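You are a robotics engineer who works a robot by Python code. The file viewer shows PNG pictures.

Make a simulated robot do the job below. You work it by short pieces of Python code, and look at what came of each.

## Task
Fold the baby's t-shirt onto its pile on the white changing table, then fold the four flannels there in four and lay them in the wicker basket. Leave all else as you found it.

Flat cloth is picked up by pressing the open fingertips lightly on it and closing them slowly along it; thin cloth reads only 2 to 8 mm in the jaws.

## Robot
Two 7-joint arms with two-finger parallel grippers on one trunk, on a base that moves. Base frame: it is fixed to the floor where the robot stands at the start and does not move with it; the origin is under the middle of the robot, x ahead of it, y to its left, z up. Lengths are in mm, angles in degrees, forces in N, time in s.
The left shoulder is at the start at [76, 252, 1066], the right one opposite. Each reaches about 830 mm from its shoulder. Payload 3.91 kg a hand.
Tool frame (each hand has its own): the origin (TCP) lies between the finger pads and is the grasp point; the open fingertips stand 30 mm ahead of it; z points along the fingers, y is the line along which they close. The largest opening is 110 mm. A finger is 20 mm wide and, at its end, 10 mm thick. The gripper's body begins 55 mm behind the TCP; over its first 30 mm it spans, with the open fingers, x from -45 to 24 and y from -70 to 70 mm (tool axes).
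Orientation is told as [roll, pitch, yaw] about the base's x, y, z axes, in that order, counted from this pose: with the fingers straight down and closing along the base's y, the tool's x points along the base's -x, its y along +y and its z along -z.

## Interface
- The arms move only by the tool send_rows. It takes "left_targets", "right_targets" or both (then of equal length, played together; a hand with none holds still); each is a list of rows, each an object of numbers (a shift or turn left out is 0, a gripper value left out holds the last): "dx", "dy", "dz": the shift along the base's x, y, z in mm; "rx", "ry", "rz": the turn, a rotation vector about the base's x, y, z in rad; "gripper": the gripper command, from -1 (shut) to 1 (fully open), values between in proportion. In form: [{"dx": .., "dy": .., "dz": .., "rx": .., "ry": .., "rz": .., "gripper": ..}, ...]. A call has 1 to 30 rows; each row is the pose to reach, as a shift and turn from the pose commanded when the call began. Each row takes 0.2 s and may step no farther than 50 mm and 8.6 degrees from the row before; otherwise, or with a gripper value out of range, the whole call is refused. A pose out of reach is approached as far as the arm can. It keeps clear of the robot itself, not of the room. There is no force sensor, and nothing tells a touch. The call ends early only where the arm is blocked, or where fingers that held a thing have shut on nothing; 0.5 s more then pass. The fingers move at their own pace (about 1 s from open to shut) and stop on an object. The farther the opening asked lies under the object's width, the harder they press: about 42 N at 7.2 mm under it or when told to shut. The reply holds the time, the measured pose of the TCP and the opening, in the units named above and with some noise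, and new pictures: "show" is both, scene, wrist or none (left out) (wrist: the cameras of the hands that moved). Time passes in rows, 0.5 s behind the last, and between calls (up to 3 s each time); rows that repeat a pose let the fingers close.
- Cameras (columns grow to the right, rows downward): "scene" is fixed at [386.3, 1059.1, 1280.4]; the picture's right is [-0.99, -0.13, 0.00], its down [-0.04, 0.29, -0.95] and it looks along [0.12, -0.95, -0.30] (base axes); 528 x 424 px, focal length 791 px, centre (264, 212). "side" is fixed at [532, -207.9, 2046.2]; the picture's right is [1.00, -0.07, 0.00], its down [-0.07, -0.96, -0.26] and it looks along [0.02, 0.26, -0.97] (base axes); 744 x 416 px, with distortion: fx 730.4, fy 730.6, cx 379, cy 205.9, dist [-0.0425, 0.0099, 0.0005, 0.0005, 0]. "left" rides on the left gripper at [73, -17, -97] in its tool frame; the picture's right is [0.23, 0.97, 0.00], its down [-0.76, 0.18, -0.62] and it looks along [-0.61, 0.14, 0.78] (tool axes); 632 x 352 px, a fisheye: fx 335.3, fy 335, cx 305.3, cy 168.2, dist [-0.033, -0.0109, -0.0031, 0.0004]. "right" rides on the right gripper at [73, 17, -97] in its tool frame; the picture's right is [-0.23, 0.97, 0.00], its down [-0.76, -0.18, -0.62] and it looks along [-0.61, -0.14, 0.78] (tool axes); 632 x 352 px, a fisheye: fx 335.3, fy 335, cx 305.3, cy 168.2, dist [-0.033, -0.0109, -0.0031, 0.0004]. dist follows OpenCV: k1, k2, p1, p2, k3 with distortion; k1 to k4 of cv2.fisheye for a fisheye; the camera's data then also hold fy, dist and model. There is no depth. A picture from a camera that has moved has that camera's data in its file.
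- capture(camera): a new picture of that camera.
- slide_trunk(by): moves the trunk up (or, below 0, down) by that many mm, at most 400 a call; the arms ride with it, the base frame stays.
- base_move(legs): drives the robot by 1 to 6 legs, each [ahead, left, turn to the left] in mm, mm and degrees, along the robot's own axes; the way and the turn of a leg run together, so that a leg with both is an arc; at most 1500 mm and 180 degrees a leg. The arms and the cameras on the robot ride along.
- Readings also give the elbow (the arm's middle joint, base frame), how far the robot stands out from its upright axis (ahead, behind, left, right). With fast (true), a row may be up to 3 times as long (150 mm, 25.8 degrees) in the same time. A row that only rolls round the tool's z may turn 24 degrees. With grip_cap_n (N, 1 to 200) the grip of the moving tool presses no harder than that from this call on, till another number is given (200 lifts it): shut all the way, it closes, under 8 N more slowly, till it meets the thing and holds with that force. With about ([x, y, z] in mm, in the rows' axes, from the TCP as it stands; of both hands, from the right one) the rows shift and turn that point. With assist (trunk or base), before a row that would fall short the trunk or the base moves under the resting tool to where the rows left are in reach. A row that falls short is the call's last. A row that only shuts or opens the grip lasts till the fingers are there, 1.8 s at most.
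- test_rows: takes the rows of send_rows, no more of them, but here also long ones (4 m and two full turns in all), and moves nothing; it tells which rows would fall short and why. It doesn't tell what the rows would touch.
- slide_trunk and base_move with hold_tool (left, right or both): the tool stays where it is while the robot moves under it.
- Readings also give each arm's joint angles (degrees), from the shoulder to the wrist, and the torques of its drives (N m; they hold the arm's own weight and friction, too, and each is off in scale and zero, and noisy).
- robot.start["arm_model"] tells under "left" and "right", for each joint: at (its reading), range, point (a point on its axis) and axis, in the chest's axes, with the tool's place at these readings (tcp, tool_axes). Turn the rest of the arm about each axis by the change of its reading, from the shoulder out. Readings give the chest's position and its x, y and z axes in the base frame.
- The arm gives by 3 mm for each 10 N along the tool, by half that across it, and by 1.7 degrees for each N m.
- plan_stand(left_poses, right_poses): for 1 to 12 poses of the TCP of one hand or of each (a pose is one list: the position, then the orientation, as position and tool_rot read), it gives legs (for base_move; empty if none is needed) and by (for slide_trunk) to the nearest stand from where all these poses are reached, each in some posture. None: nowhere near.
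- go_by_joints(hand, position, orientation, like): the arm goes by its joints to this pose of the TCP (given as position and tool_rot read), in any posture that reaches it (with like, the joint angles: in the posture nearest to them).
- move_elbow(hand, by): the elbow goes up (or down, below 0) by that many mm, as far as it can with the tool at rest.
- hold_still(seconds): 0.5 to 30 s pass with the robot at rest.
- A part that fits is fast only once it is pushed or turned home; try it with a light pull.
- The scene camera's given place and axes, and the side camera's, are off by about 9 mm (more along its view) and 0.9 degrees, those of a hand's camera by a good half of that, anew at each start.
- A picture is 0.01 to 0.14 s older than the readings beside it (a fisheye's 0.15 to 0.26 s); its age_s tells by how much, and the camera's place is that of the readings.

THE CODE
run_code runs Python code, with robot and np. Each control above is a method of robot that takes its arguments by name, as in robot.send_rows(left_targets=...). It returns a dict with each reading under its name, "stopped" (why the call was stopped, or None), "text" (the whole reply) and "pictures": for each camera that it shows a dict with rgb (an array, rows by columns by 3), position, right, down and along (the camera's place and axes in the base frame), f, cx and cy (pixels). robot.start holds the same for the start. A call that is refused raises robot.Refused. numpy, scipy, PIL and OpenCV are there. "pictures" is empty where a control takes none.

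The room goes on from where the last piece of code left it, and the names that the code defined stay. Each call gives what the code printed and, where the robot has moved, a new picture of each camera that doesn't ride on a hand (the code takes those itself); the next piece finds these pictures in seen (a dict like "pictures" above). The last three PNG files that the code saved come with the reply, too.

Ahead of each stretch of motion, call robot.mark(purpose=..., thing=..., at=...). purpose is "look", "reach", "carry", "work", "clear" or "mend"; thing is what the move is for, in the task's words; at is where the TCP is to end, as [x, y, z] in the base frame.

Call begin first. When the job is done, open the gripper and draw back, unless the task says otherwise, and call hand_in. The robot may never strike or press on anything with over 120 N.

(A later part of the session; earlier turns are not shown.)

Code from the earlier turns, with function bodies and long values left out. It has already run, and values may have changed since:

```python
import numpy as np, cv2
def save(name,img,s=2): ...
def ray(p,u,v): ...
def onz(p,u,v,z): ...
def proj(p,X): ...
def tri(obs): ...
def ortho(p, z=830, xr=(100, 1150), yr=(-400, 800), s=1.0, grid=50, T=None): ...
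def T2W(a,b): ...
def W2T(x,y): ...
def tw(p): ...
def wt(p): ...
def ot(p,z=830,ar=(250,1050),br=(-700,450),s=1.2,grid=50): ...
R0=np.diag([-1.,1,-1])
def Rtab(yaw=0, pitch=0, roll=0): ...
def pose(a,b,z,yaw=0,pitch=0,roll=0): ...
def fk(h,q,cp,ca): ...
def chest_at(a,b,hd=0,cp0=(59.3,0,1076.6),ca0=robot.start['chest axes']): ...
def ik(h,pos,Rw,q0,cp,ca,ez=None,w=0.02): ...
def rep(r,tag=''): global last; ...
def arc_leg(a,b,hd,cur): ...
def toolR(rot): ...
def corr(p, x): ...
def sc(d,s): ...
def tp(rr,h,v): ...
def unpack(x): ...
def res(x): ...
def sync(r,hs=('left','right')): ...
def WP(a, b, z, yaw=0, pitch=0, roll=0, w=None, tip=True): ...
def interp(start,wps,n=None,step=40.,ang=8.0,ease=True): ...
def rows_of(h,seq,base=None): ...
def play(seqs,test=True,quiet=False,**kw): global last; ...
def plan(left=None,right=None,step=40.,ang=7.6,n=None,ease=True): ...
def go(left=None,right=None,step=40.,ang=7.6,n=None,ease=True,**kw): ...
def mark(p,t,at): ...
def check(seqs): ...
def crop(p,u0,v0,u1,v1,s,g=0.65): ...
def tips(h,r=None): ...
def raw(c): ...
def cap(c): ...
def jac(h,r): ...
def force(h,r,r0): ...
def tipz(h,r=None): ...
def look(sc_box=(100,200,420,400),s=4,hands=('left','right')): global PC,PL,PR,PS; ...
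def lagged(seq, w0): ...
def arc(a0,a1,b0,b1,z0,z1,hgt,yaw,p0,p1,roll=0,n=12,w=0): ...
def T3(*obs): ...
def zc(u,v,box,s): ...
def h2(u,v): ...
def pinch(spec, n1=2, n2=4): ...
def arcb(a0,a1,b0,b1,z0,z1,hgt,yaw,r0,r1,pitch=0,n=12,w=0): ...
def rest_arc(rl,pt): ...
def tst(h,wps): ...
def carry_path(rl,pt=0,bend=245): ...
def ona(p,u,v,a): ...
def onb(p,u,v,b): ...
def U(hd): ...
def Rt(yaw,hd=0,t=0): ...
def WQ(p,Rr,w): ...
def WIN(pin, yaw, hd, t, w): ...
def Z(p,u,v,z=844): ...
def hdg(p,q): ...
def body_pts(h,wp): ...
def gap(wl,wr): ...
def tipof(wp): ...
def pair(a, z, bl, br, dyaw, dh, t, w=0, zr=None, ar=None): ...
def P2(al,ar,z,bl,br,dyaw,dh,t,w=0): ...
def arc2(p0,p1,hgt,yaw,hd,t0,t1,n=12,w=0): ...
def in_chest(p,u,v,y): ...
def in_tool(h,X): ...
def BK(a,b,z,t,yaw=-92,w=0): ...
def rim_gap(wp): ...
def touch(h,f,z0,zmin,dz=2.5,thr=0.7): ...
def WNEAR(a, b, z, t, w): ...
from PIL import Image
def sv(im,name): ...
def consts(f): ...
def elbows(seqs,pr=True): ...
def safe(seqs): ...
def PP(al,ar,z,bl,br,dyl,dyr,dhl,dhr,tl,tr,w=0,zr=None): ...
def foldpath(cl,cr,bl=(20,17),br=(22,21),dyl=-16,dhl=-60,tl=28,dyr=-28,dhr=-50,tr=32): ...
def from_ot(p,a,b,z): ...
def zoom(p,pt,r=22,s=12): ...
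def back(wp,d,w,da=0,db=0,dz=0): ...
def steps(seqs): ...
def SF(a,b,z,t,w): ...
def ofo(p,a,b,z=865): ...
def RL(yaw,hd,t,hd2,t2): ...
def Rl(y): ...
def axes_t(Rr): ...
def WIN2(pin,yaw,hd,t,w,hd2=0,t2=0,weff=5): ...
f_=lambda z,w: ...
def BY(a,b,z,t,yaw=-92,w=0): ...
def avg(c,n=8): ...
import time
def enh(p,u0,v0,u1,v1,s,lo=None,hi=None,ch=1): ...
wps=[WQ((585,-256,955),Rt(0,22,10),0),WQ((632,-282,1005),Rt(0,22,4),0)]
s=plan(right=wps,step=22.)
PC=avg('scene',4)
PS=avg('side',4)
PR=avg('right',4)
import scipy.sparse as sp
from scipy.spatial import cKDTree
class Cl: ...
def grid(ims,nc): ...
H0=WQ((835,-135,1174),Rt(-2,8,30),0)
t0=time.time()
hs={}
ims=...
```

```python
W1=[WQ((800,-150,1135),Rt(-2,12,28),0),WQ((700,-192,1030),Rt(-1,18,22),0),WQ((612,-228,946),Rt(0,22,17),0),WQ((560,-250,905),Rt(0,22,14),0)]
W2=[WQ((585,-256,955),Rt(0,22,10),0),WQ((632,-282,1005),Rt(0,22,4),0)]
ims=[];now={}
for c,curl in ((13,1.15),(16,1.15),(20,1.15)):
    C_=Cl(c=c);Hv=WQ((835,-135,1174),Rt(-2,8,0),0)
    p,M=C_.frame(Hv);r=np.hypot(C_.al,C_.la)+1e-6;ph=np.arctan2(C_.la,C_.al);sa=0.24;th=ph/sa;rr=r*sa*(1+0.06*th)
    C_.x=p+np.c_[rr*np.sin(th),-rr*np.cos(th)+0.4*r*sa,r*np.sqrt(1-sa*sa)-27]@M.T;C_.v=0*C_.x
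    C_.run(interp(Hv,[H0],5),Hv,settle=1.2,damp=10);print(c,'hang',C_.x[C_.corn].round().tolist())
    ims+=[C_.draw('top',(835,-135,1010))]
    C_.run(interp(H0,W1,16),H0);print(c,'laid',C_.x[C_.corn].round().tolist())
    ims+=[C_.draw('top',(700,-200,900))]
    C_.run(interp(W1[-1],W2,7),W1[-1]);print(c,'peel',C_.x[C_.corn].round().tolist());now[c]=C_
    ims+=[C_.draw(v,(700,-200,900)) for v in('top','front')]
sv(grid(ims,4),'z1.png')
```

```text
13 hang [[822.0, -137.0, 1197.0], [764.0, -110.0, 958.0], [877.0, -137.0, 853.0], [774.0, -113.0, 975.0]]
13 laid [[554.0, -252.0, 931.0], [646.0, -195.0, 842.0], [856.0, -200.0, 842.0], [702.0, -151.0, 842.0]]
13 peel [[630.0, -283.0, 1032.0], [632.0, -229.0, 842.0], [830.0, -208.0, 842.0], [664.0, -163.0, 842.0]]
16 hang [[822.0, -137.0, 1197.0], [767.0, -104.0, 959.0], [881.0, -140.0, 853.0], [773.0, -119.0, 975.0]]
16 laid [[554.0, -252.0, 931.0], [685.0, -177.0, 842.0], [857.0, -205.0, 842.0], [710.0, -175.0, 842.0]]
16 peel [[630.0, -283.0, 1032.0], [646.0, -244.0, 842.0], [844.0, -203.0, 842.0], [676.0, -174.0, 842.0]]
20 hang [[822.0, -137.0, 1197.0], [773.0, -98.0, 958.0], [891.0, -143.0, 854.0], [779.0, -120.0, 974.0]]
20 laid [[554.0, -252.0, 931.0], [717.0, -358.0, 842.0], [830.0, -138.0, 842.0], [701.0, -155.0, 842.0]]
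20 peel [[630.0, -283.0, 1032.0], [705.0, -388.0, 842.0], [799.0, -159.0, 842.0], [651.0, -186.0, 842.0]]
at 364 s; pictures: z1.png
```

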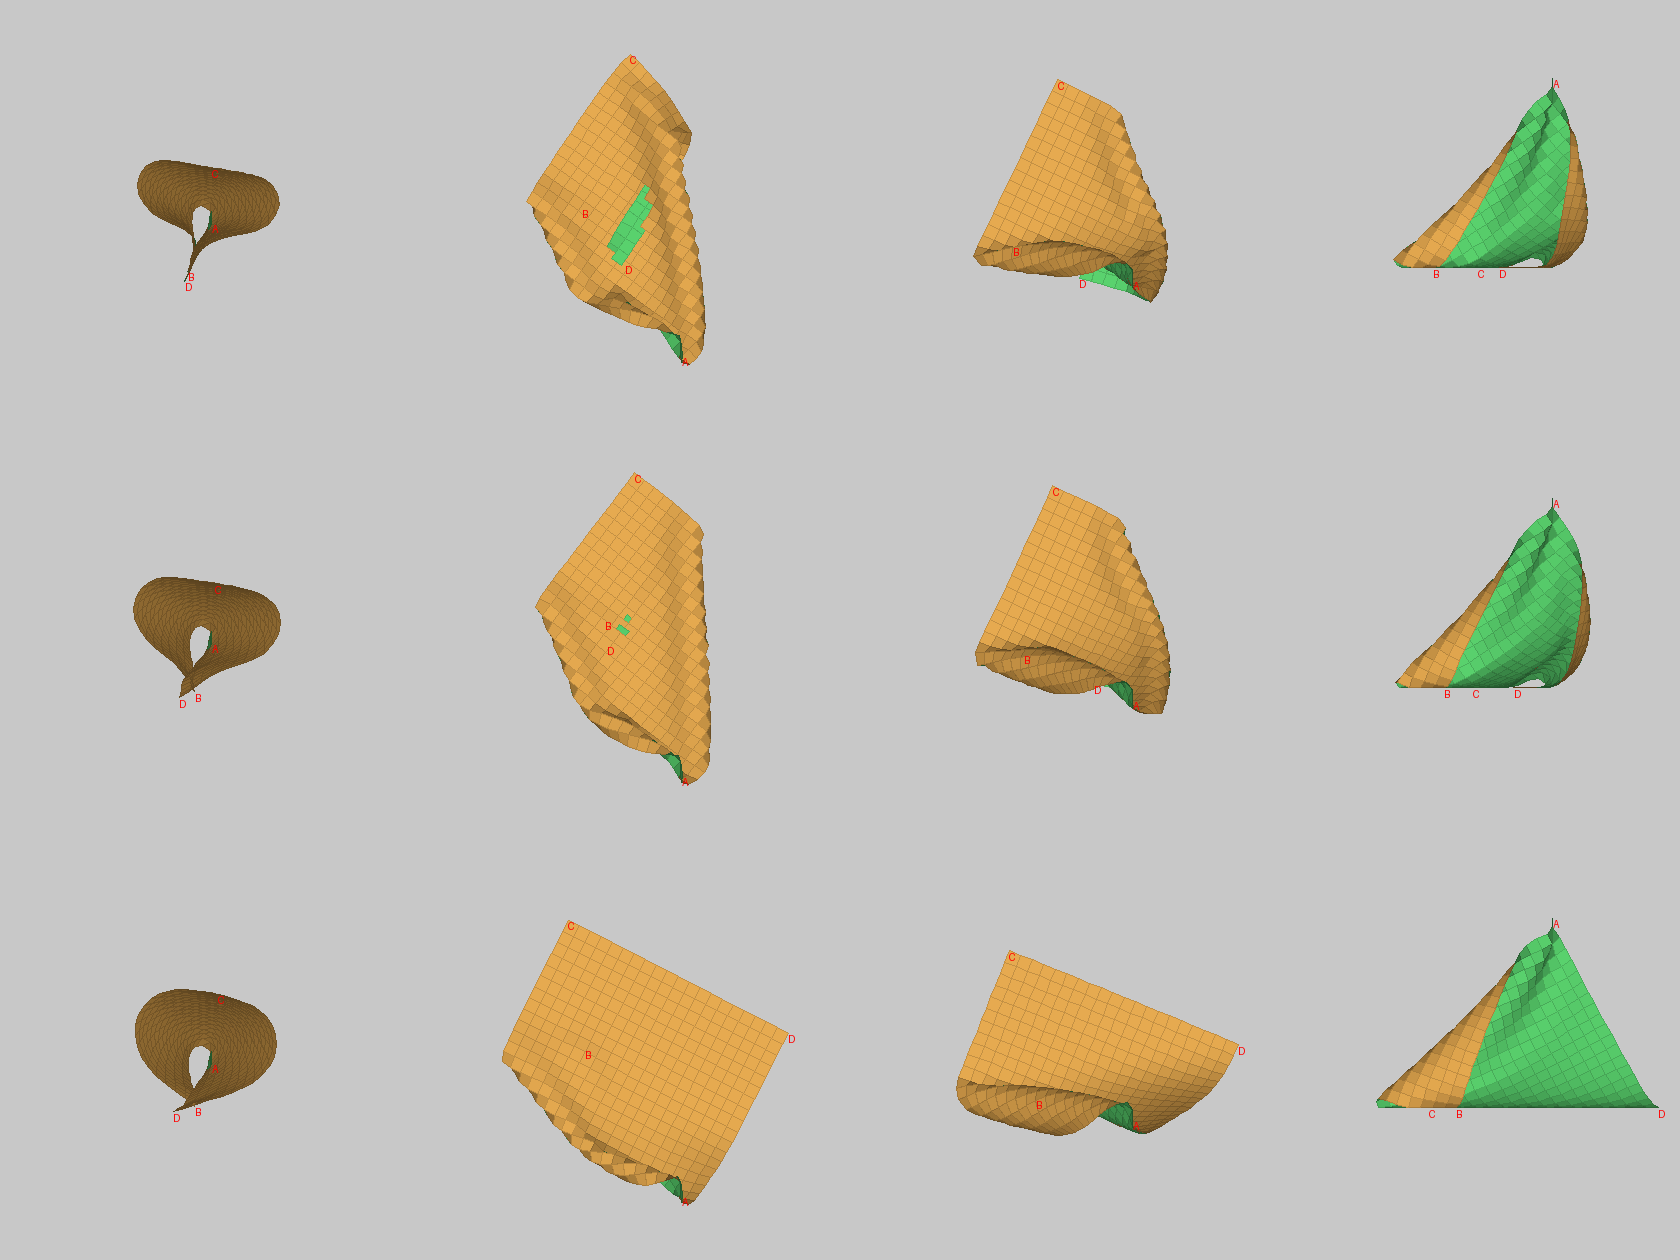

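```python
import os;print(os.cpu_count())
def mk(c,N,shear,mu,muc):
    C_=Cl(N=N,c=c,shear=shear,mu=mu,muc=muc);Hv=WQ((835,-135,1174),Rt(-2,8,0),0)
    p,M=C_.frame(Hv);r=np.hypot(C_.al,C_.la)+1e-6;ph=np.arctan2(C_.la,C_.al);sa=0.24;th=ph/sa;rr=r*sa*(1+0.06*th)
    C_.x=p+np.c_[rr*np.sin(th),-rr*np.cos(th)+0.4*r*sa,r*np.sqrt(1-sa*sa)-27]@M.T;C_.v=0*C_.x
    C_.run(interp(Hv,[H0],5),Hv,settle=1.0,damp=10)
    C_.run(interp(H0,W1,16),H0);a=C_.copy();C_.run(interp(W1[-1],W2,7),W1[-1]);return a,C_
ens=[];ims=[];t0=time.time()
for prm in [(13,25,0.03,0.6,0.4),(16,25,0.03,0.8,0.5),(18,25,0.01,0.6,0.5),(15,21,0.01,1.0,0.3)]:
    a,b=mk(*prm);ens.append(b);print(prm,a.x[a.corn].round().tolist(),b.x[b.corn].round().tolist(),round(time.time()-t0))
    ims+=[a.draw('top',(700,-200,900)),b.draw('top',(700,-200,900)),b.draw('front',(700,-200,900))]
sv(grid(ims,3),'z1.png')
```

```text
2
(13, 25, 0.03, 0.6, 0.4) [[554.0, -252.0, 931.0], [666.0, -187.0, 842.0], [812.0, -206.0, 842.0], [708.0, -188.0, 842.0]] [[630.0, -283.0, 1032.0], [650.0, -206.0, 842.0], [792.0, -214.0, 842.0], [691.0, -200.0, 842.0]] 5
(16, 25, 0.03, 0.8, 0.5) [[554.0, -252.0, 931.0], [651.0, -200.0, 842.0], [840.0, -167.0, 842.0], [716.0, -143.0, 842.0]] [[630.0, -283.0, 1032.0], [640.0, -210.0, 842.0], [834.0, -166.0, 842.0], [635.0, -140.0, 842.0]] 11
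(18, 25, 0.01, 0.6, 0.5) [[554.0, -252.0, 931.0], [599.0, -176.0, 842.0], [830.0, -199.0, 842.0], [703.0, -204.0, 842.0]] [[630.0, -283.0, 1032.0], [598.0, -171.0, 842.0], [844.0, -162.0, 842.0], [703.0, -204.0, 842.0]] 16
(15, 21, 0.01, 1.0, 0.3) [[554.0, -252.0, 931.0], [677.0, -173.0, 842.0], [832.0, -165.0, 842.0], [718.0, -116.0, 842.0]] [[630.0, -283.0, 1032.0], [679.0, -169.0, 842.0], [826.0, -165.0, 842.0], [654.0, -142.0, 842.0]] 21
at 364 s; pictures: z1.png
```

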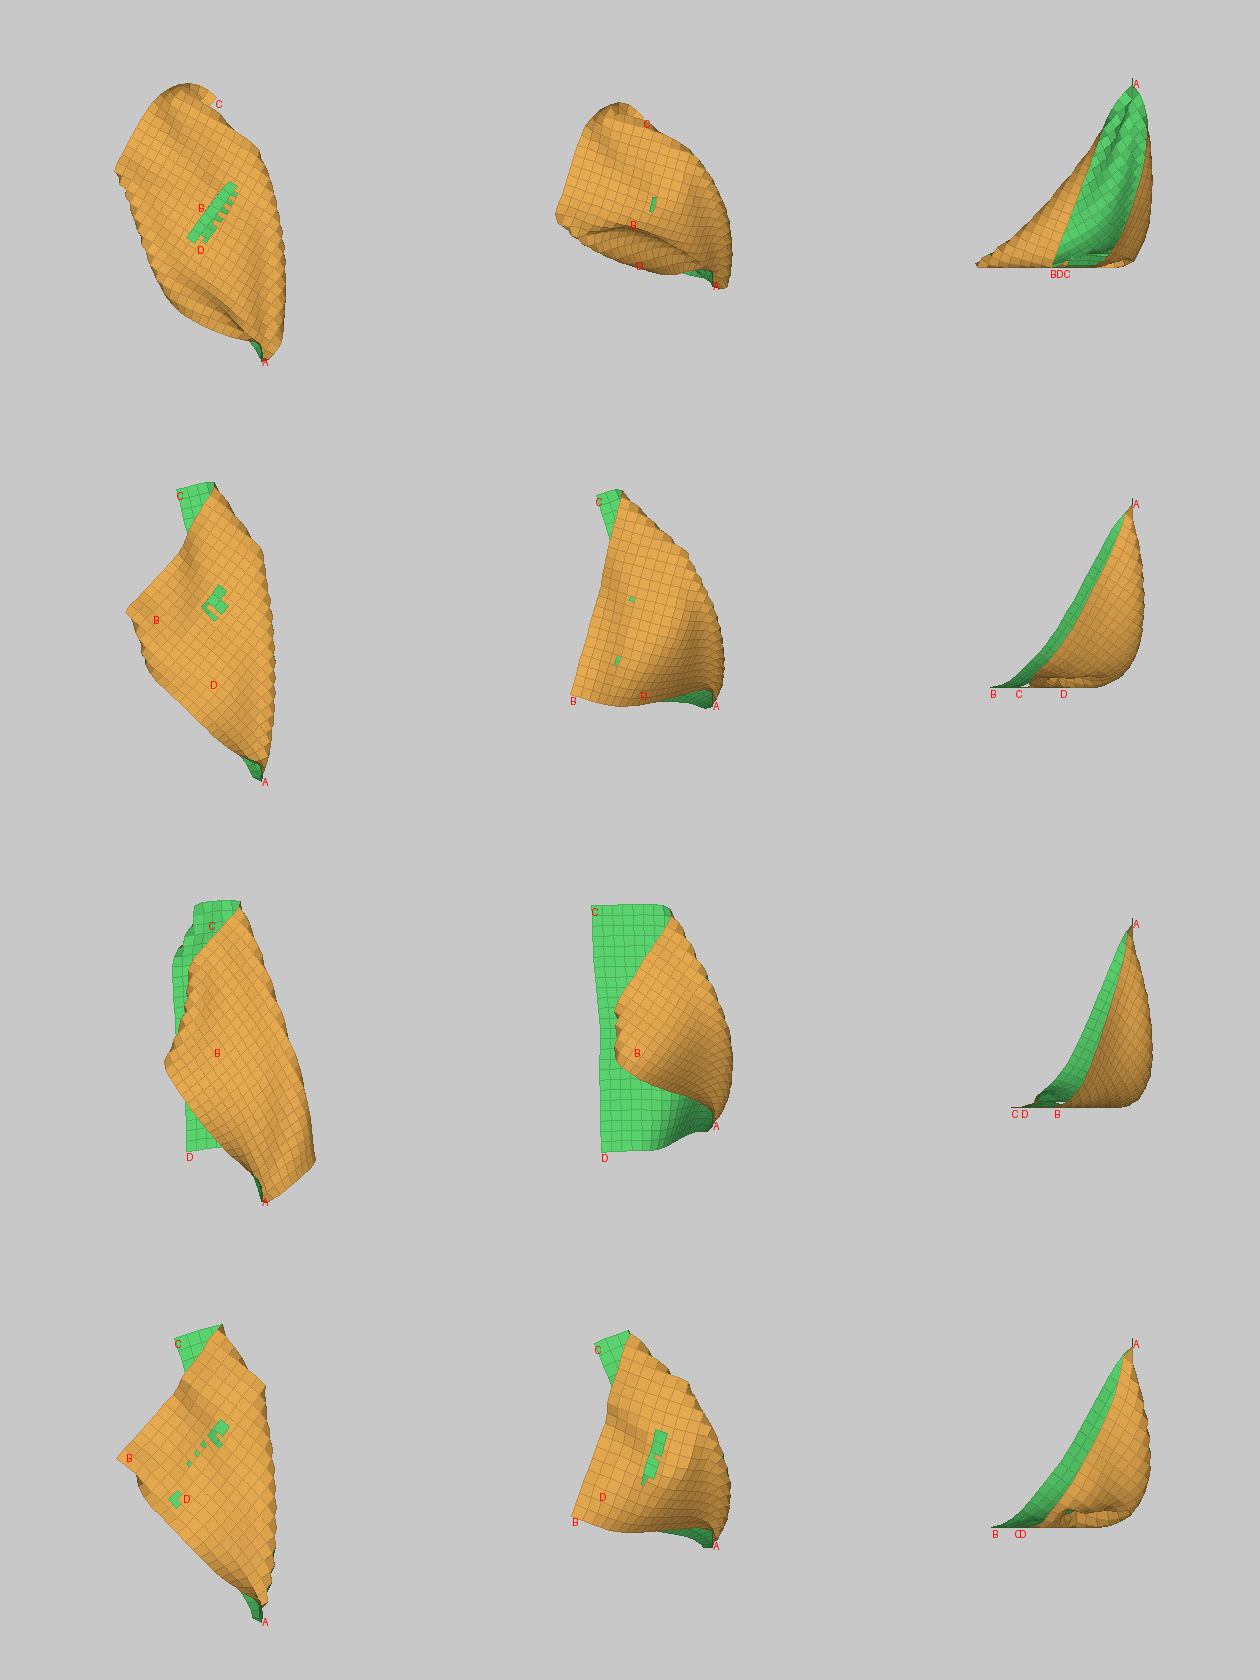

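```python
E_=ens+[now[13],now[16]]
def simpath(C_,paths,w0):
    C_=C_.copy();out=[]
    for wps,st in paths:
        n=int(np.ceil(interp(w0,wps,None,st,7.6)));C_.run(interp(w0,wps,n,st,7.6),w0);w0=wps[-1];out.append(C_.copy())
    return out
def variant(yaw,t,hd=10):
    up=[WQ((690,-230,1110),Rt(yaw*0.45,hd,t*0.5),0),WQ((800,-140,1180),Rt(yaw,hd,t),0)]
    dn=[WQ((772,-150,1135),Rt(yaw,hd,t*0.9),0),WQ((690,-185,1030),Rt(yaw,hd,t*0.7),0),WQ((612,-220,946),Rt(yaw,22,t*0.5),0),WQ((560,-243,900),Rt(yaw,22,10),0)]
    return [(up,35.),(dn,26.)]
ims=[];t0=time.time()
for yaw,t in [(-95,22)]:
    for C_ in E_:
        h_,l_=simpath(C_,variant(yaw,t),W2[-1]);print(yaw,t,l_.x[l_.corn].round().tolist(),round(time.time()-t0))
        ims+=[h_.draw('top',(800,-140,900),300,0.7),l_.draw('top',(700,-190,900),300,0.7)]
sv(grid(ims,4),'z1.png')
```

```text
-95 22 [[556.0, -245.0, 927.0], [769.0, -228.0, 842.0], [819.0, -143.0, 842.0], [729.0, -174.0, 848.0]] 5
-95 22 [[556.0, -245.0, 927.0], [753.0, -165.0, 848.0], [782.0, -175.0, 842.0], [763.0, -294.0, 842.0]] 10
-95 22 [[556.0, -245.0, 927.0], [697.0, -107.0, 842.0], [811.0, -178.0, 842.0], [703.0, -239.0, 842.0]] 14
-95 22 [[556.0, -245.0, 927.0], [678.0, -128.0, 842.0], [816.0, -171.0, 842.0], [662.0, -243.0, 842.0]] 18
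-95 22 [[556.0, -245.0, 927.0], [740.0, -212.0, 842.0], [771.0, -126.0, 842.0], [711.0, -243.0, 848.0]] 21
-95 22 [[556.0, -245.0, 927.0], [755.0, -192.0, 842.0], [763.0, -122.0, 842.0], [605.0, -313.0, 842.0]] 25
at 364 s; pictures: z1.png
```

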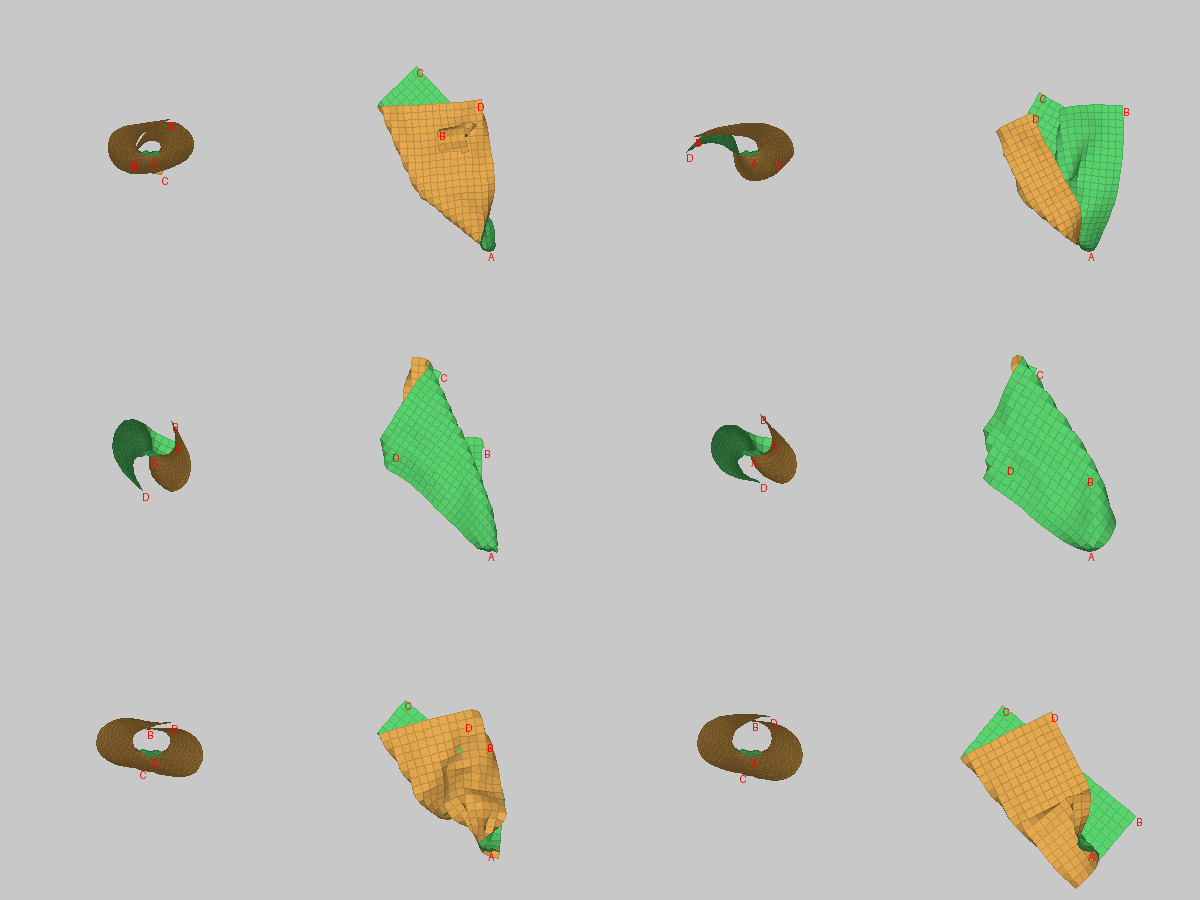

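```python
def built(c,N,shear,mu,muc):
    C_=Cl(N=N,c=c,shear=shear,mu=mu,muc=muc)
    u=U(191)[:2];n=np.array([-u[1],u[0]])  # n points to the right (-b): camera-side wing
    P=np.array([859,-188.])+(349.3-C_.al)[:,None]*u+C_.la[:,None]*n
    X=np.c_[P,np.full(len(P),862.)]
    for p0,p1,sg,rad in [((783,-137),(605,-155),-1,5.),((827,-232),(600,-290),1,9.)]:
        p0,p1=np.array(p0,float),np.array(p1,float);e=(p1-p0)/np.linalg.norm(p1-p0);m=np.array([-e[1],e[0]])*sg
        d=(P-p0)@m;k=d>0;th=np.minimum(d[k]/rad,np.pi);rest=np.maximum(d[k]-np.pi*rad,0)
        X[k,:2]=P[k]+(-d[k]+rad*np.sin(th)-rest)[:,None]*m;X[k,2]=862-rad*(1-np.cos(th))
    C_.x=X;C_.v=0*X
    w=W1[-1];Wf=WQ((545,-250,862),Rt(90,11,88),0)
    C_.run(interp(Wf,[WQ((556,-250,895),Rt(60,15,45),0),w],6),Wf,settle=0.5,damp=12)
    a=C_.copy();C_.run(interp(W1[-1],W2,7),W1[-1]);return a,C_
ens=[];ims=[];t0=time.time()
PRM=[(13,25,0.03,0.5,0.4),(16,25,0.03,0.35,0.4),(18,25,0.01,0.5,0.5),(15,25,0.01,0.8,0.3)]
for prm in PRM:
    a,b=built(*prm);ens.append(b);print(prm,a.x[a.corn].round().tolist(),b.x[b.corn].round().tolist(),round(time.time()-t0))
    ims+=[a.draw('top',(700,-200,900)),b.draw('top',(700,-200,900)),b.draw('front',(700,-200,900)),b.draw('left',(700,-200,900))]
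sv(grid(ims,4),'z1.png')
for (u,v) in [(765,5),(742,72),(750,15),(650,20),(590,60),(560,150),(905,105),(925,190),(845,337),(755,335)]:
    print((u,v),[Z(PR,u,v,z).round().tolist() for z in (845,865)])
for (u,v) in [(530,805),(510,800),(578,735),(300,938)]:
    print((u,v),[wt(onz(PC,*zc(u,v,(0,130),4),z)).round().tolist() for z in (843,865)])
sv(enh(PR,265,0,475,180,6,15,150),'z2.png')
```

```text
(13, 25, 0.03, 0.5, 0.4) [[554.0, -252.0, 931.0], [664.0, -169.0, 842.0], [857.0, -188.0, 842.0], [673.0, -230.0, 847.0]] [[630.0, -283.0, 1032.0], [658.0, -178.0, 842.0], [842.0, -181.0, 842.0], [677.0, -248.0, 842.0]] 3
(16, 25, 0.03, 0.35, 0.4) [[554.0, -252.0, 931.0], [664.0, -170.0, 842.0], [857.0, -188.0, 842.0], [672.0, -230.0, 846.0]] [[630.0, -283.0, 1032.0], [653.0, -183.0, 842.0], [838.0, -186.0, 842.0], [673.0, -253.0, 842.0]] 6
(18, 25, 0.01, 0.5, 0.5) [[554.0, -252.0, 931.0], [664.0, -170.0, 842.0], [860.0, -187.0, 842.0], [673.0, -230.0, 847.0]] [[630.0, -283.0, 1032.0], [661.0, -175.0, 842.0], [852.0, -191.0, 842.0], [678.0, -245.0, 842.0]] 8
(15, 25, 0.01, 0.8, 0.3) [[554.0, -252.0, 931.0], [664.0, -169.0, 842.0], [859.0, -187.0, 842.0], [673.0, -230.0, 847.0]] [[630.0, -283.0, 1032.0], [663.0, -172.0, 842.0], [852.0, -190.0, 842.0], [679.0, -241.0, 842.0]] 12
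(765, 5) [[632.0, -211.0, 845.0], [626.0, -215.0, 865.0]]
(742, 72) [[662.0, -226.0, 845.0], [654.0, -229.0, 865.0]]
(750, 15) [[636.0, -218.0, 845.0], [630.0, -222.0, 865.0]]
(650, 20) [[630.0, -261.0, 845.0], [624.0, -262.0, 865.0]]
(590, 60) [[642.0, -290.0, 845.0], [635.0, -289.0, 865.0]]
(560, 150) [[682.0, -315.0, 845.0], [672.0, -312.0, 865.0]]
(905, 105) [[692.0, -146.0, 845.0], [682.0, -155.0, 865.0]]
(925, 190) [[745.0, -134.0, 845.0], [731.0, -144.0, 865.0]]
(845, 337) [[841.0, -182.0, 845.0], [821.0, -188.0, 865.0]]
(755, 335) [[824.0, -238.0, 845.0], [804.0, -240.0, 865.0]]
(530, 805) [[645.0, -197.0, 843.0], [657.0, -153.0, 865.0]]
(510, 800) [[650.0, -203.0, 843.0], [661.0, -159.0, 865.0]]
(578, 735) [[617.0, -242.0, 843.0], [630.0, -195.0, 865.0]]
(300, 938) [[728.0, -139.0, 843.0], [735.0, -98.0, 865.0]]
at 364 s; pictures: z1.png, z2.png
```

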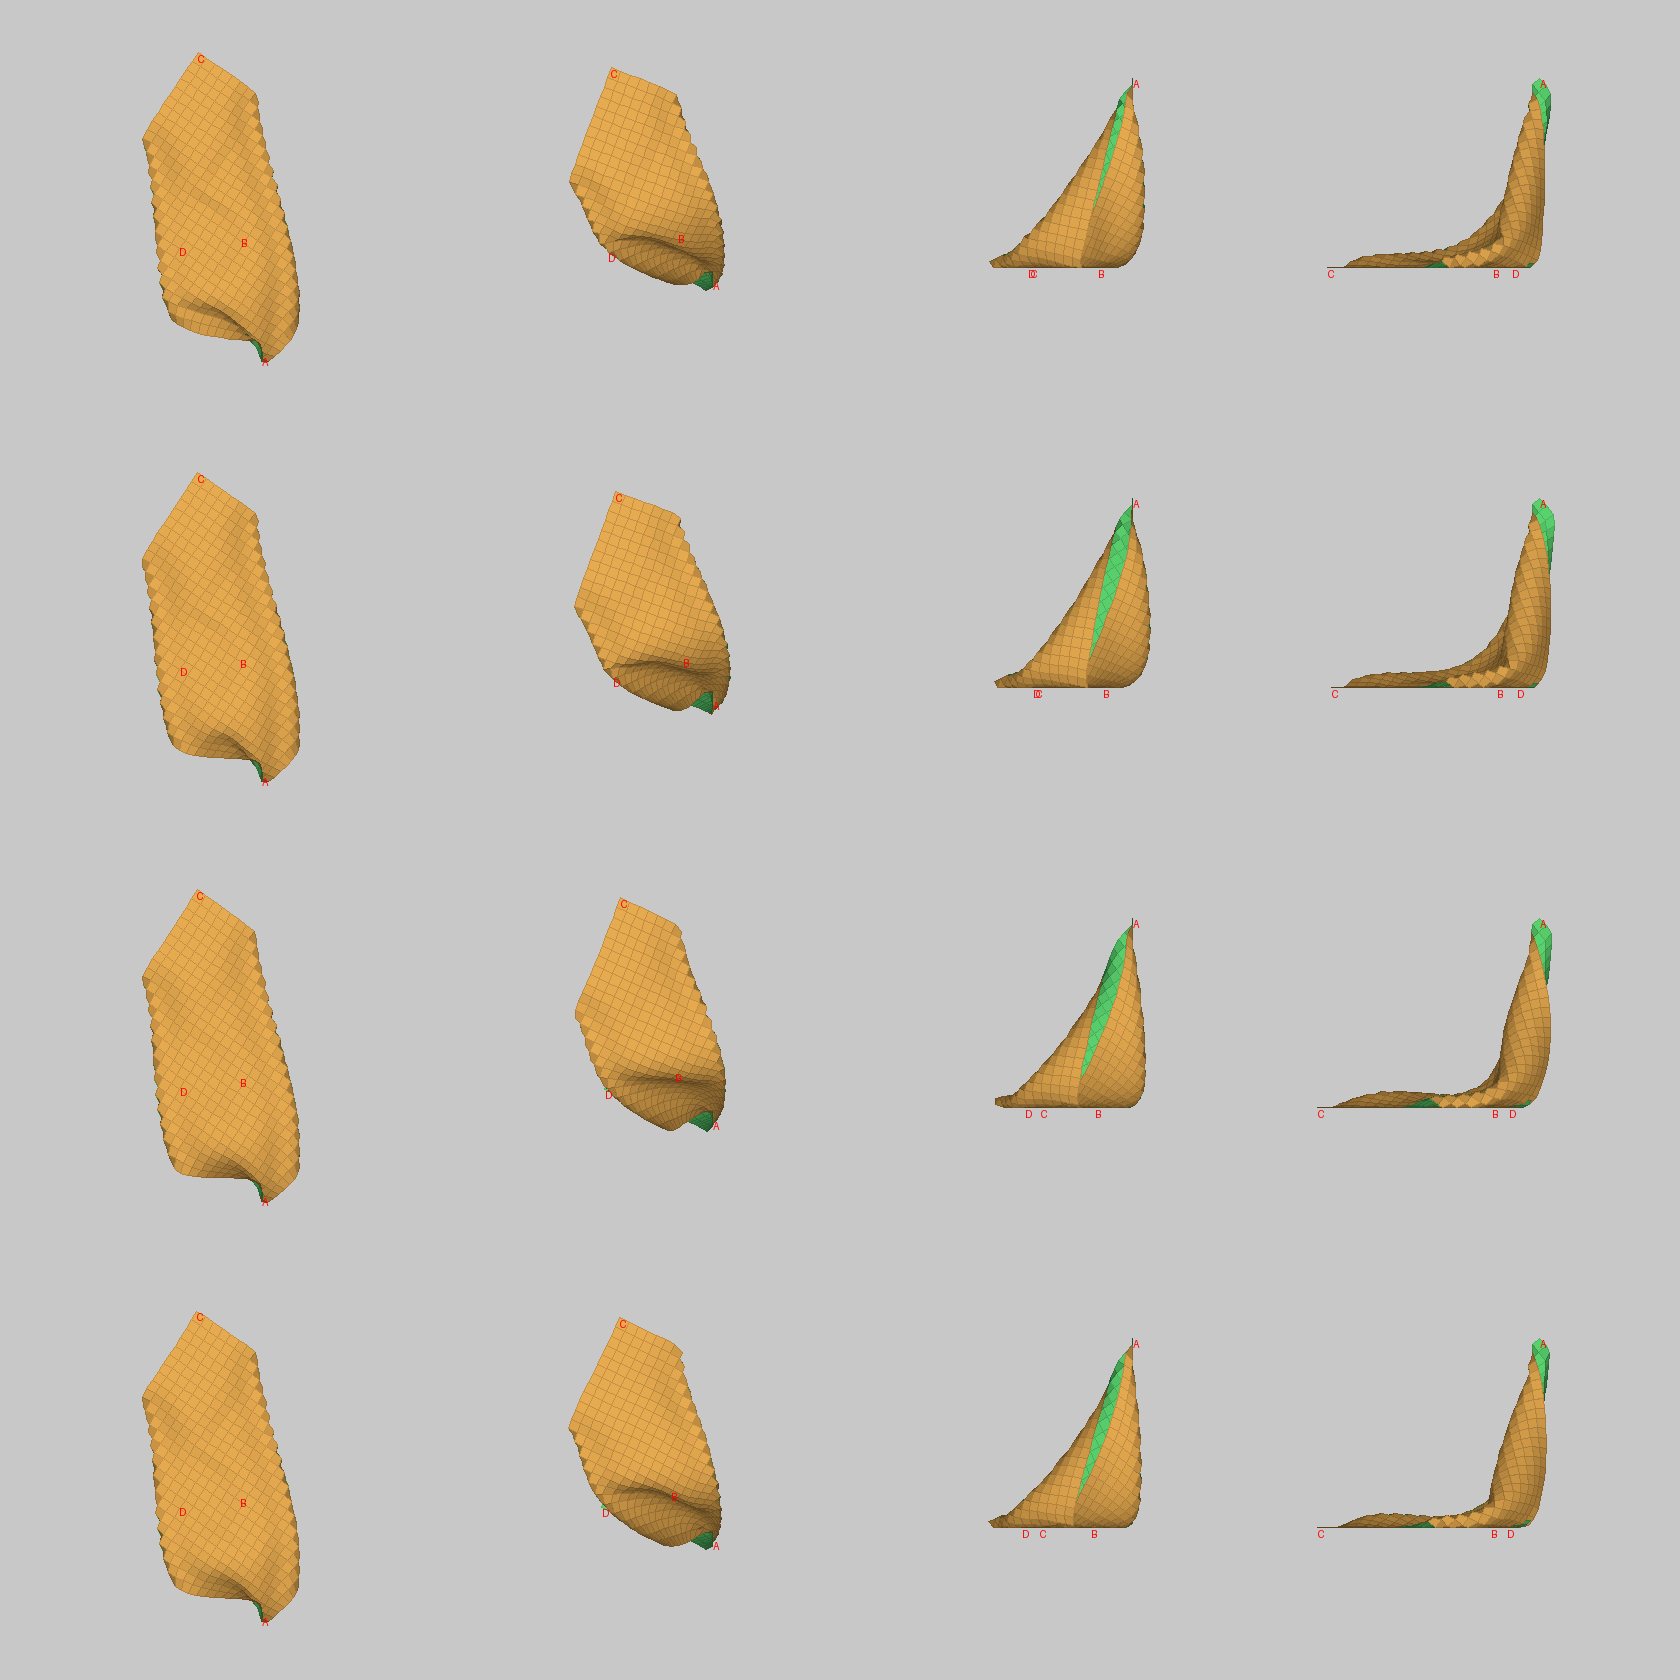

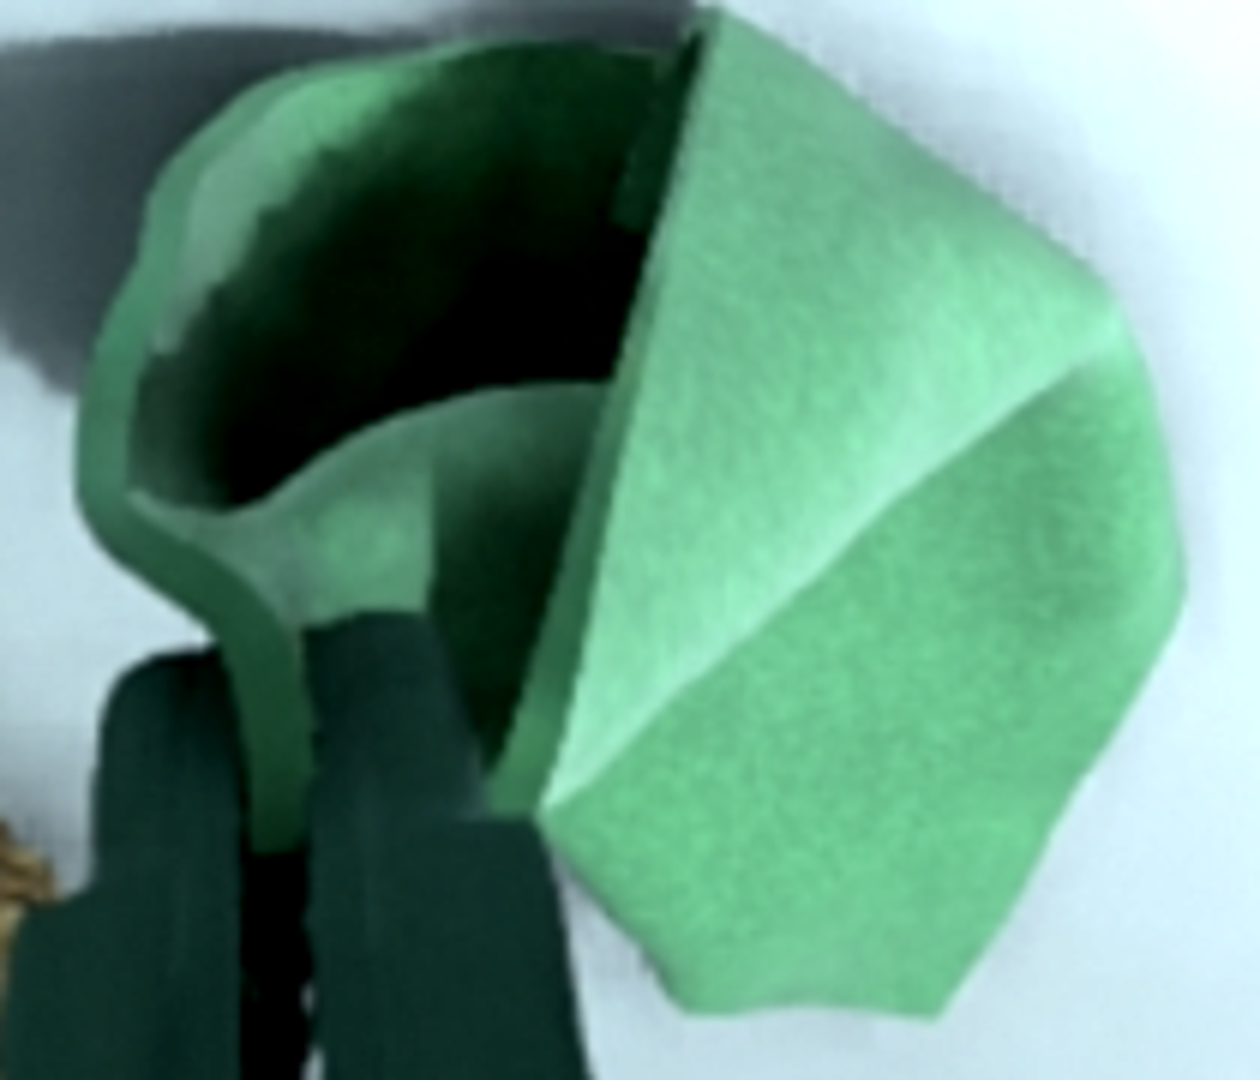

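```python
def expo(C_,k):
    i=C_.corn[k];du=np.linalg.norm(C_.uv-C_.uv[i],axis=1);near=np.where(du<90)[0];x=C_.x
    dp=np.linalg.norm(x[near,None,:2]-x[None,:,:2],axis=2);duv=np.linalg.norm(C_.uv[near,None]-C_.uv[None],axis=2)
    bad=((dp<8)&(duv>28)).any(1)|(x[near,2]>849)
    return round(du[near][bad].min()) if bad.any() else 90
res=[];t0=time.time()
def cand(th,d,z,yaw):
    p0=np.array([632,-282,1005.]);p1=np.r_[p0[:2]+d*U(th)[:2],z]
    pm=(p0+p1)/2;pm[2]=max(pm[2],0.25*z+0.75*1005)
    return [WQ(pm,Rt(yaw/2,22,4),0),WQ(p1,Rt(yaw,22,4),0)]
def search(lst):
    for c in lst:
        o=simpath(ens[0],[(cand(*c),26.)],W2[-1])[0];res.append((c,expo(o,1),expo(o,3),o))
        print(c,'D',res[-1][1],o.x[o.corn[1]].round().tolist(),'B',res[-1][2],o.x[o.corn[3]].round().tolist())
search([(th,d,z,yaw) for th in (0,45,90,135,180,225,270,315) for d,z in ((90,900),(180,900)) for yaw in (0,-90)])
print(time.time()-t0)
sv(grid([r[3].draw('top',(700,-250,900),200,0.36) for r in res],8),'z1.png')
```

```text
(0, 90, 900, 0) D 0 [658.0, -178.0, 842.0] B 0 [677.0, -248.0, 842.0]
(0, 90, 900, -90) D 0 [658.0, -178.0, 842.0] B 0 [677.0, -248.0, 842.0]
(0, 180, 900, 0) D 21 [657.0, -179.0, 842.0] B 0 [678.0, -249.0, 842.0]
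(0, 180, 900, -90) D 21 [657.0, -178.0, 842.0] B 0 [677.0, -248.0, 842.0]
(45, 90, 900, 0) D 0 [658.0, -178.0, 842.0] B 0 [677.0, -248.0, 842.0]
(45, 90, 900, -90) D 0 [658.0, -178.0, 842.0] B 0 [677.0, -248.0, 842.0]
(45, 180, 900, 0) D 0 [658.0, -178.0, 842.0] B 0 [677.0, -248.0, 842.0]
(45, 180, 900, -90) D 0 [658.0, -177.0, 842.0] B 0 [677.0, -248.0, 842.0]
(90, 90, 900, 0) D 0 [659.0, -177.0, 842.0] B 0 [677.0, -248.0, 842.0]
(90, 90, 900, -90) D 0 [659.0, -177.0, 842.0] B 0 [676.0, -248.0, 842.0]
(90, 180, 900, 0) D 0 [659.0, -177.0, 842.0] B 0 [675.0, -248.0, 842.0]
(90, 180, 900, -90) D 0 [659.0, -177.0, 842.0] B 0 [675.0, -248.0, 842.0]
(135, 90, 900, 0) D 0 [659.0, -177.0, 842.0] B 0 [675.0, -248.0, 842.0]
(135, 90, 900, -90) D 0 [658.0, -177.0, 842.0] B 0 [676.0, -248.0, 842.0]
(135, 180, 900, 0) D 0 [653.0, -154.0, 842.0] B 0 [629.0, -223.0, 842.0]
(135, 180, 900, -90) D 0 [652.0, -155.0, 842.0] B 0 [631.0, -225.0, 842.0]
(180, 90, 900, 0) D 0 [657.0, -177.0, 842.0] B 0 [673.0, -248.0, 842.0]
(180, 90, 900, -90) D 0 [657.0, -178.0, 842.0] B 0 [674.0, -249.0, 842.0]
(180, 180, 900, 0) D 0 [597.0, -183.0, 842.0] B 0 [593.0, -256.0, 842.0]
(180, 180, 900, -90) D 0 [596.0, -182.0, 842.0] B 0 [594.0, -256.0, 842.0]
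(225, 90, 900, 0) D 0 [648.0, -187.0, 842.0] B 0 [672.0, -256.0, 842.0]
(225, 90, 900, -90) D 0 [657.0, -179.0, 842.0] B 0 [674.0, -245.0, 849.0]
(225, 180, 900, 0) D 0 [598.0, -225.0, 842.0] B 0 [616.0, -287.0, 847.0]
(225, 180, 900, -90) D 0 [602.0, -218.0, 842.0] B 0 [633.0, -274.0, 842.0]
(270, 90, 900, 0) D 23 [655.0, -181.0, 842.0] B 0 [677.0, -251.0, 842.0]
(270, 90, 900, -90) D 23 [656.0, -180.0, 842.0] B 0 [676.0, -250.0, 842.0]
(270, 180, 900, 0) D 0 [625.0, -248.0, 842.0] B 0 [671.0, -284.0, 844.0]
(270, 180, 900, -90) D 10 [627.0, -247.0, 842.0] B 0 [671.0, -293.0, 846.0]
(315, 90, 900, 0) D 15 [657.0, -179.0, 842.0] B 0 [677.0, -249.0, 842.0]
(315, 90, 900, -90) D 21 [658.0, -178.0, 842.0] B 0 [677.0, -249.0, 842.0]
(315, 180, 900, 0) D 0 [692.0, -202.0, 861.0] B 0 [682.0, -268.0, 842.0]
(315, 180, 900, -90) D 0 [691.0, -202.0, 853.0] B 0 [681.0, -267.0, 842.0]
65.89557933807373
at 364 s; pictures: z1.png
```

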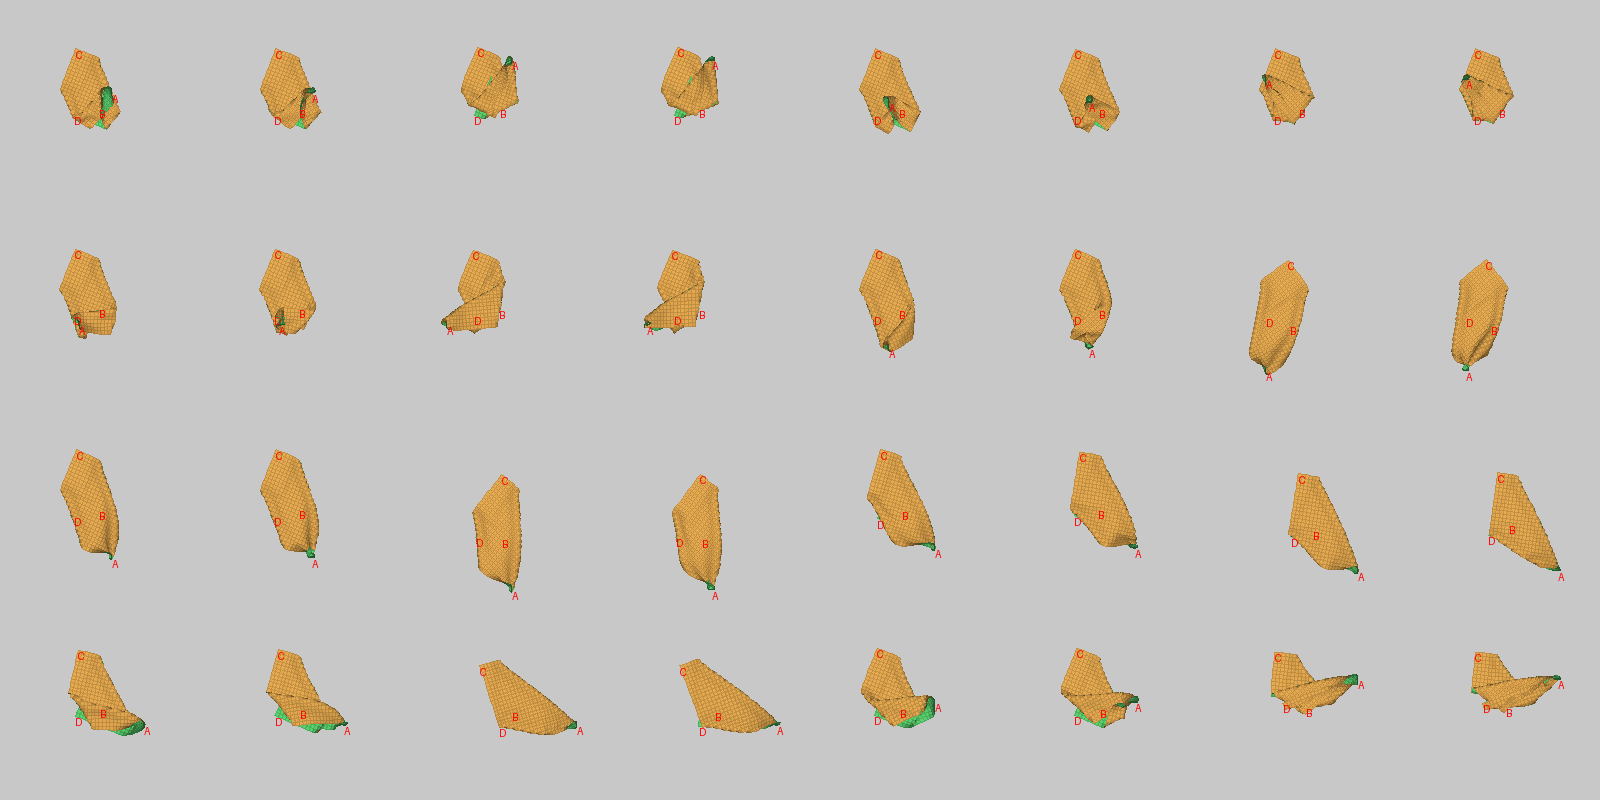

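```python
import shutil;print(shutil.which('gcc'),shutil.which('cc'))
try:
    import numba;print('numba')
except Exception as e: print('no numba')
res=[];t0=time.time()
def go(pts,yaw=0,k=0,t=4):
    n=len(pts);wps=[WQ(p,Rt(yaw*(i+1)/n,22,t),0) for i,p in enumerate(pts)]
    o=simpath(ens[k],[(wps,26.)],W2[-1])[0];res.append((pts,expo(o,1),expo(o,3),o))
    print(len(res)-1,pts,yaw,'D',res[-1][1],o.x[o.corn[1]].round().tolist(),'B',res[-1][2],o.x[o.corn[3]].round().tolist());return o
for b in (-260,-180,-100,-20):
    for (a,zm,z) in [(760,1030,1020),(820,1030,970),(860,1030,920),(800,1055,1040),(860,1055,980),(890,1060,930)]:
        go([(632+(a-632)*0.45,-282+(b+282)*0.45,zm),(a,b,z)],-45)
print(time.time()-t0)
sv(grid([r[3].draw('top',(730,-200,900),260,0.6) for r in res],6),'z1.png')
```

```text
None None
no numba
0 [(689.6, -272.1, 1030), (760, -260, 1020)] -45 D 10 [658.0, -181.0, 847.0] B 10 [678.0, -250.0, 842.0]
1 [(716.6, -272.1, 1030), (820, -260, 970)] -45 D 0 [667.0, -179.0, 856.0] B 0 [678.0, -251.0, 842.0]
2 [(734.6, -272.1, 1030), (860, -260, 920)] -45 D 10 [689.0, -174.0, 848.0] B 10 [688.0, -252.0, 842.0]
3 [(707.6, -272.1, 1055), (800, -260, 1040)] -45 D 0 [720.0, -185.0, 858.0] B 0 [706.0, -222.0, 856.0]
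4 [(734.6, -272.1, 1055), (860, -260, 980)] -45 D 0 [767.0, -163.0, 856.0] B 10 [716.0, -233.0, 847.0]
5 [(748.1, -272.1, 1060), (890, -260, 930)] -45 D 0 [760.0, -162.0, 854.0] B 0 [738.0, -230.0, 865.0]
6 [(689.6, -236.1, 1030), (760, -180, 1020)] -45 D 10 [658.0, -178.0, 842.0] B 10 [677.0, -247.0, 847.0]
7 [(716.6, -236.1, 1030), (820, -180, 970)] -45 D 0 [660.0, -178.0, 851.0] B 10 [677.0, -248.0, 844.0]
8 [(734.6, -236.1, 1030), (860, -180, 920)] -45 D 0 [672.0, -172.0, 849.0] B 10 [687.0, -239.0, 842.0]
9 [(707.6, -236.1, 1055), (800, -180, 1040)] -45 D 0 [740.0, -145.0, 858.0] B 0 [717.0, -207.0, 855.0]
10 [(734.6, -236.1, 1055), (860, -180, 980)] -45 D 0 [740.0, -146.0, 859.0] B 0 [718.0, -208.0, 855.0]
11 [(748.1, -236.1, 1060), (890, -180, 930)] -45 D 0 [753.0, -143.0, 853.0] B 0 [732.0, -205.0, 862.0]
12 [(689.6, -200.1, 1030), (760, -100, 1020)] -45 D 0 [682.0, -136.0, 842.0] B 0 [702.0, -206.0, 851.0]
13 [(716.6, -200.1, 1030), (820, -100, 970)] -45 D 10 [666.0, -167.0, 842.0] B 0 [714.0, -215.0, 853.0]
14 [(734.6, -200.1, 1030), (860, -100, 920)] -45 D 10 [685.0, -158.0, 848.0] B 0 [725.0, -229.0, 860.0]
15 [(707.6, -200.1, 1055), (800, -100, 1040)] -45 D 0 [704.0, -120.0, 845.0] B 0 [748.0, -170.0, 854.0]
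16 [(734.6, -200.1, 1055), (860, -100, 980)] -45 D 0 [734.0, -117.0, 851.0] B 0 [749.0, -181.0, 861.0]
17 [(748.1, -200.1, 1060), (890, -100, 930)] -45 D 0 [732.0, -124.0, 852.0] B 0 [743.0, -188.0, 862.0]
18 [(689.6, -164.1, 1030), (760, -20, 1020)] -45 D 0 [743.0, -54.0, 842.0] B 15 [675.0, -76.0, 843.0]
19 [(716.6, -164.1, 1030), (820, -20, 970)] -45 D 10 [690.0, -129.0, 842.0] B 0 [747.0, -164.0, 853.0]
20 [(734.6, -164.1, 1030), (860, -20, 920)] -45 D 0 [706.0, -144.0, 857.0] B 0 [750.0, -176.0, 860.0]
21 [(707.6, -164.1, 1055), (800, -20, 1040)] -45 D 10 [733.0, -36.0, 842.0] B 0 [747.0, -94.0, 857.0]
22 [(734.6, -164.1, 1055), (860, -20, 980)] -45 D 0 [726.0, -95.0, 853.0] B 0 [776.0, -138.0, 859.0]
23 [(748.1, -164.1, 1060), (890, -20, 930)] -45 D 0 [729.0, -108.0, 849.0] B 0 [774.0, -156.0, 861.0]
45.17323899269104
at 364 s; pictures: z1.png
```

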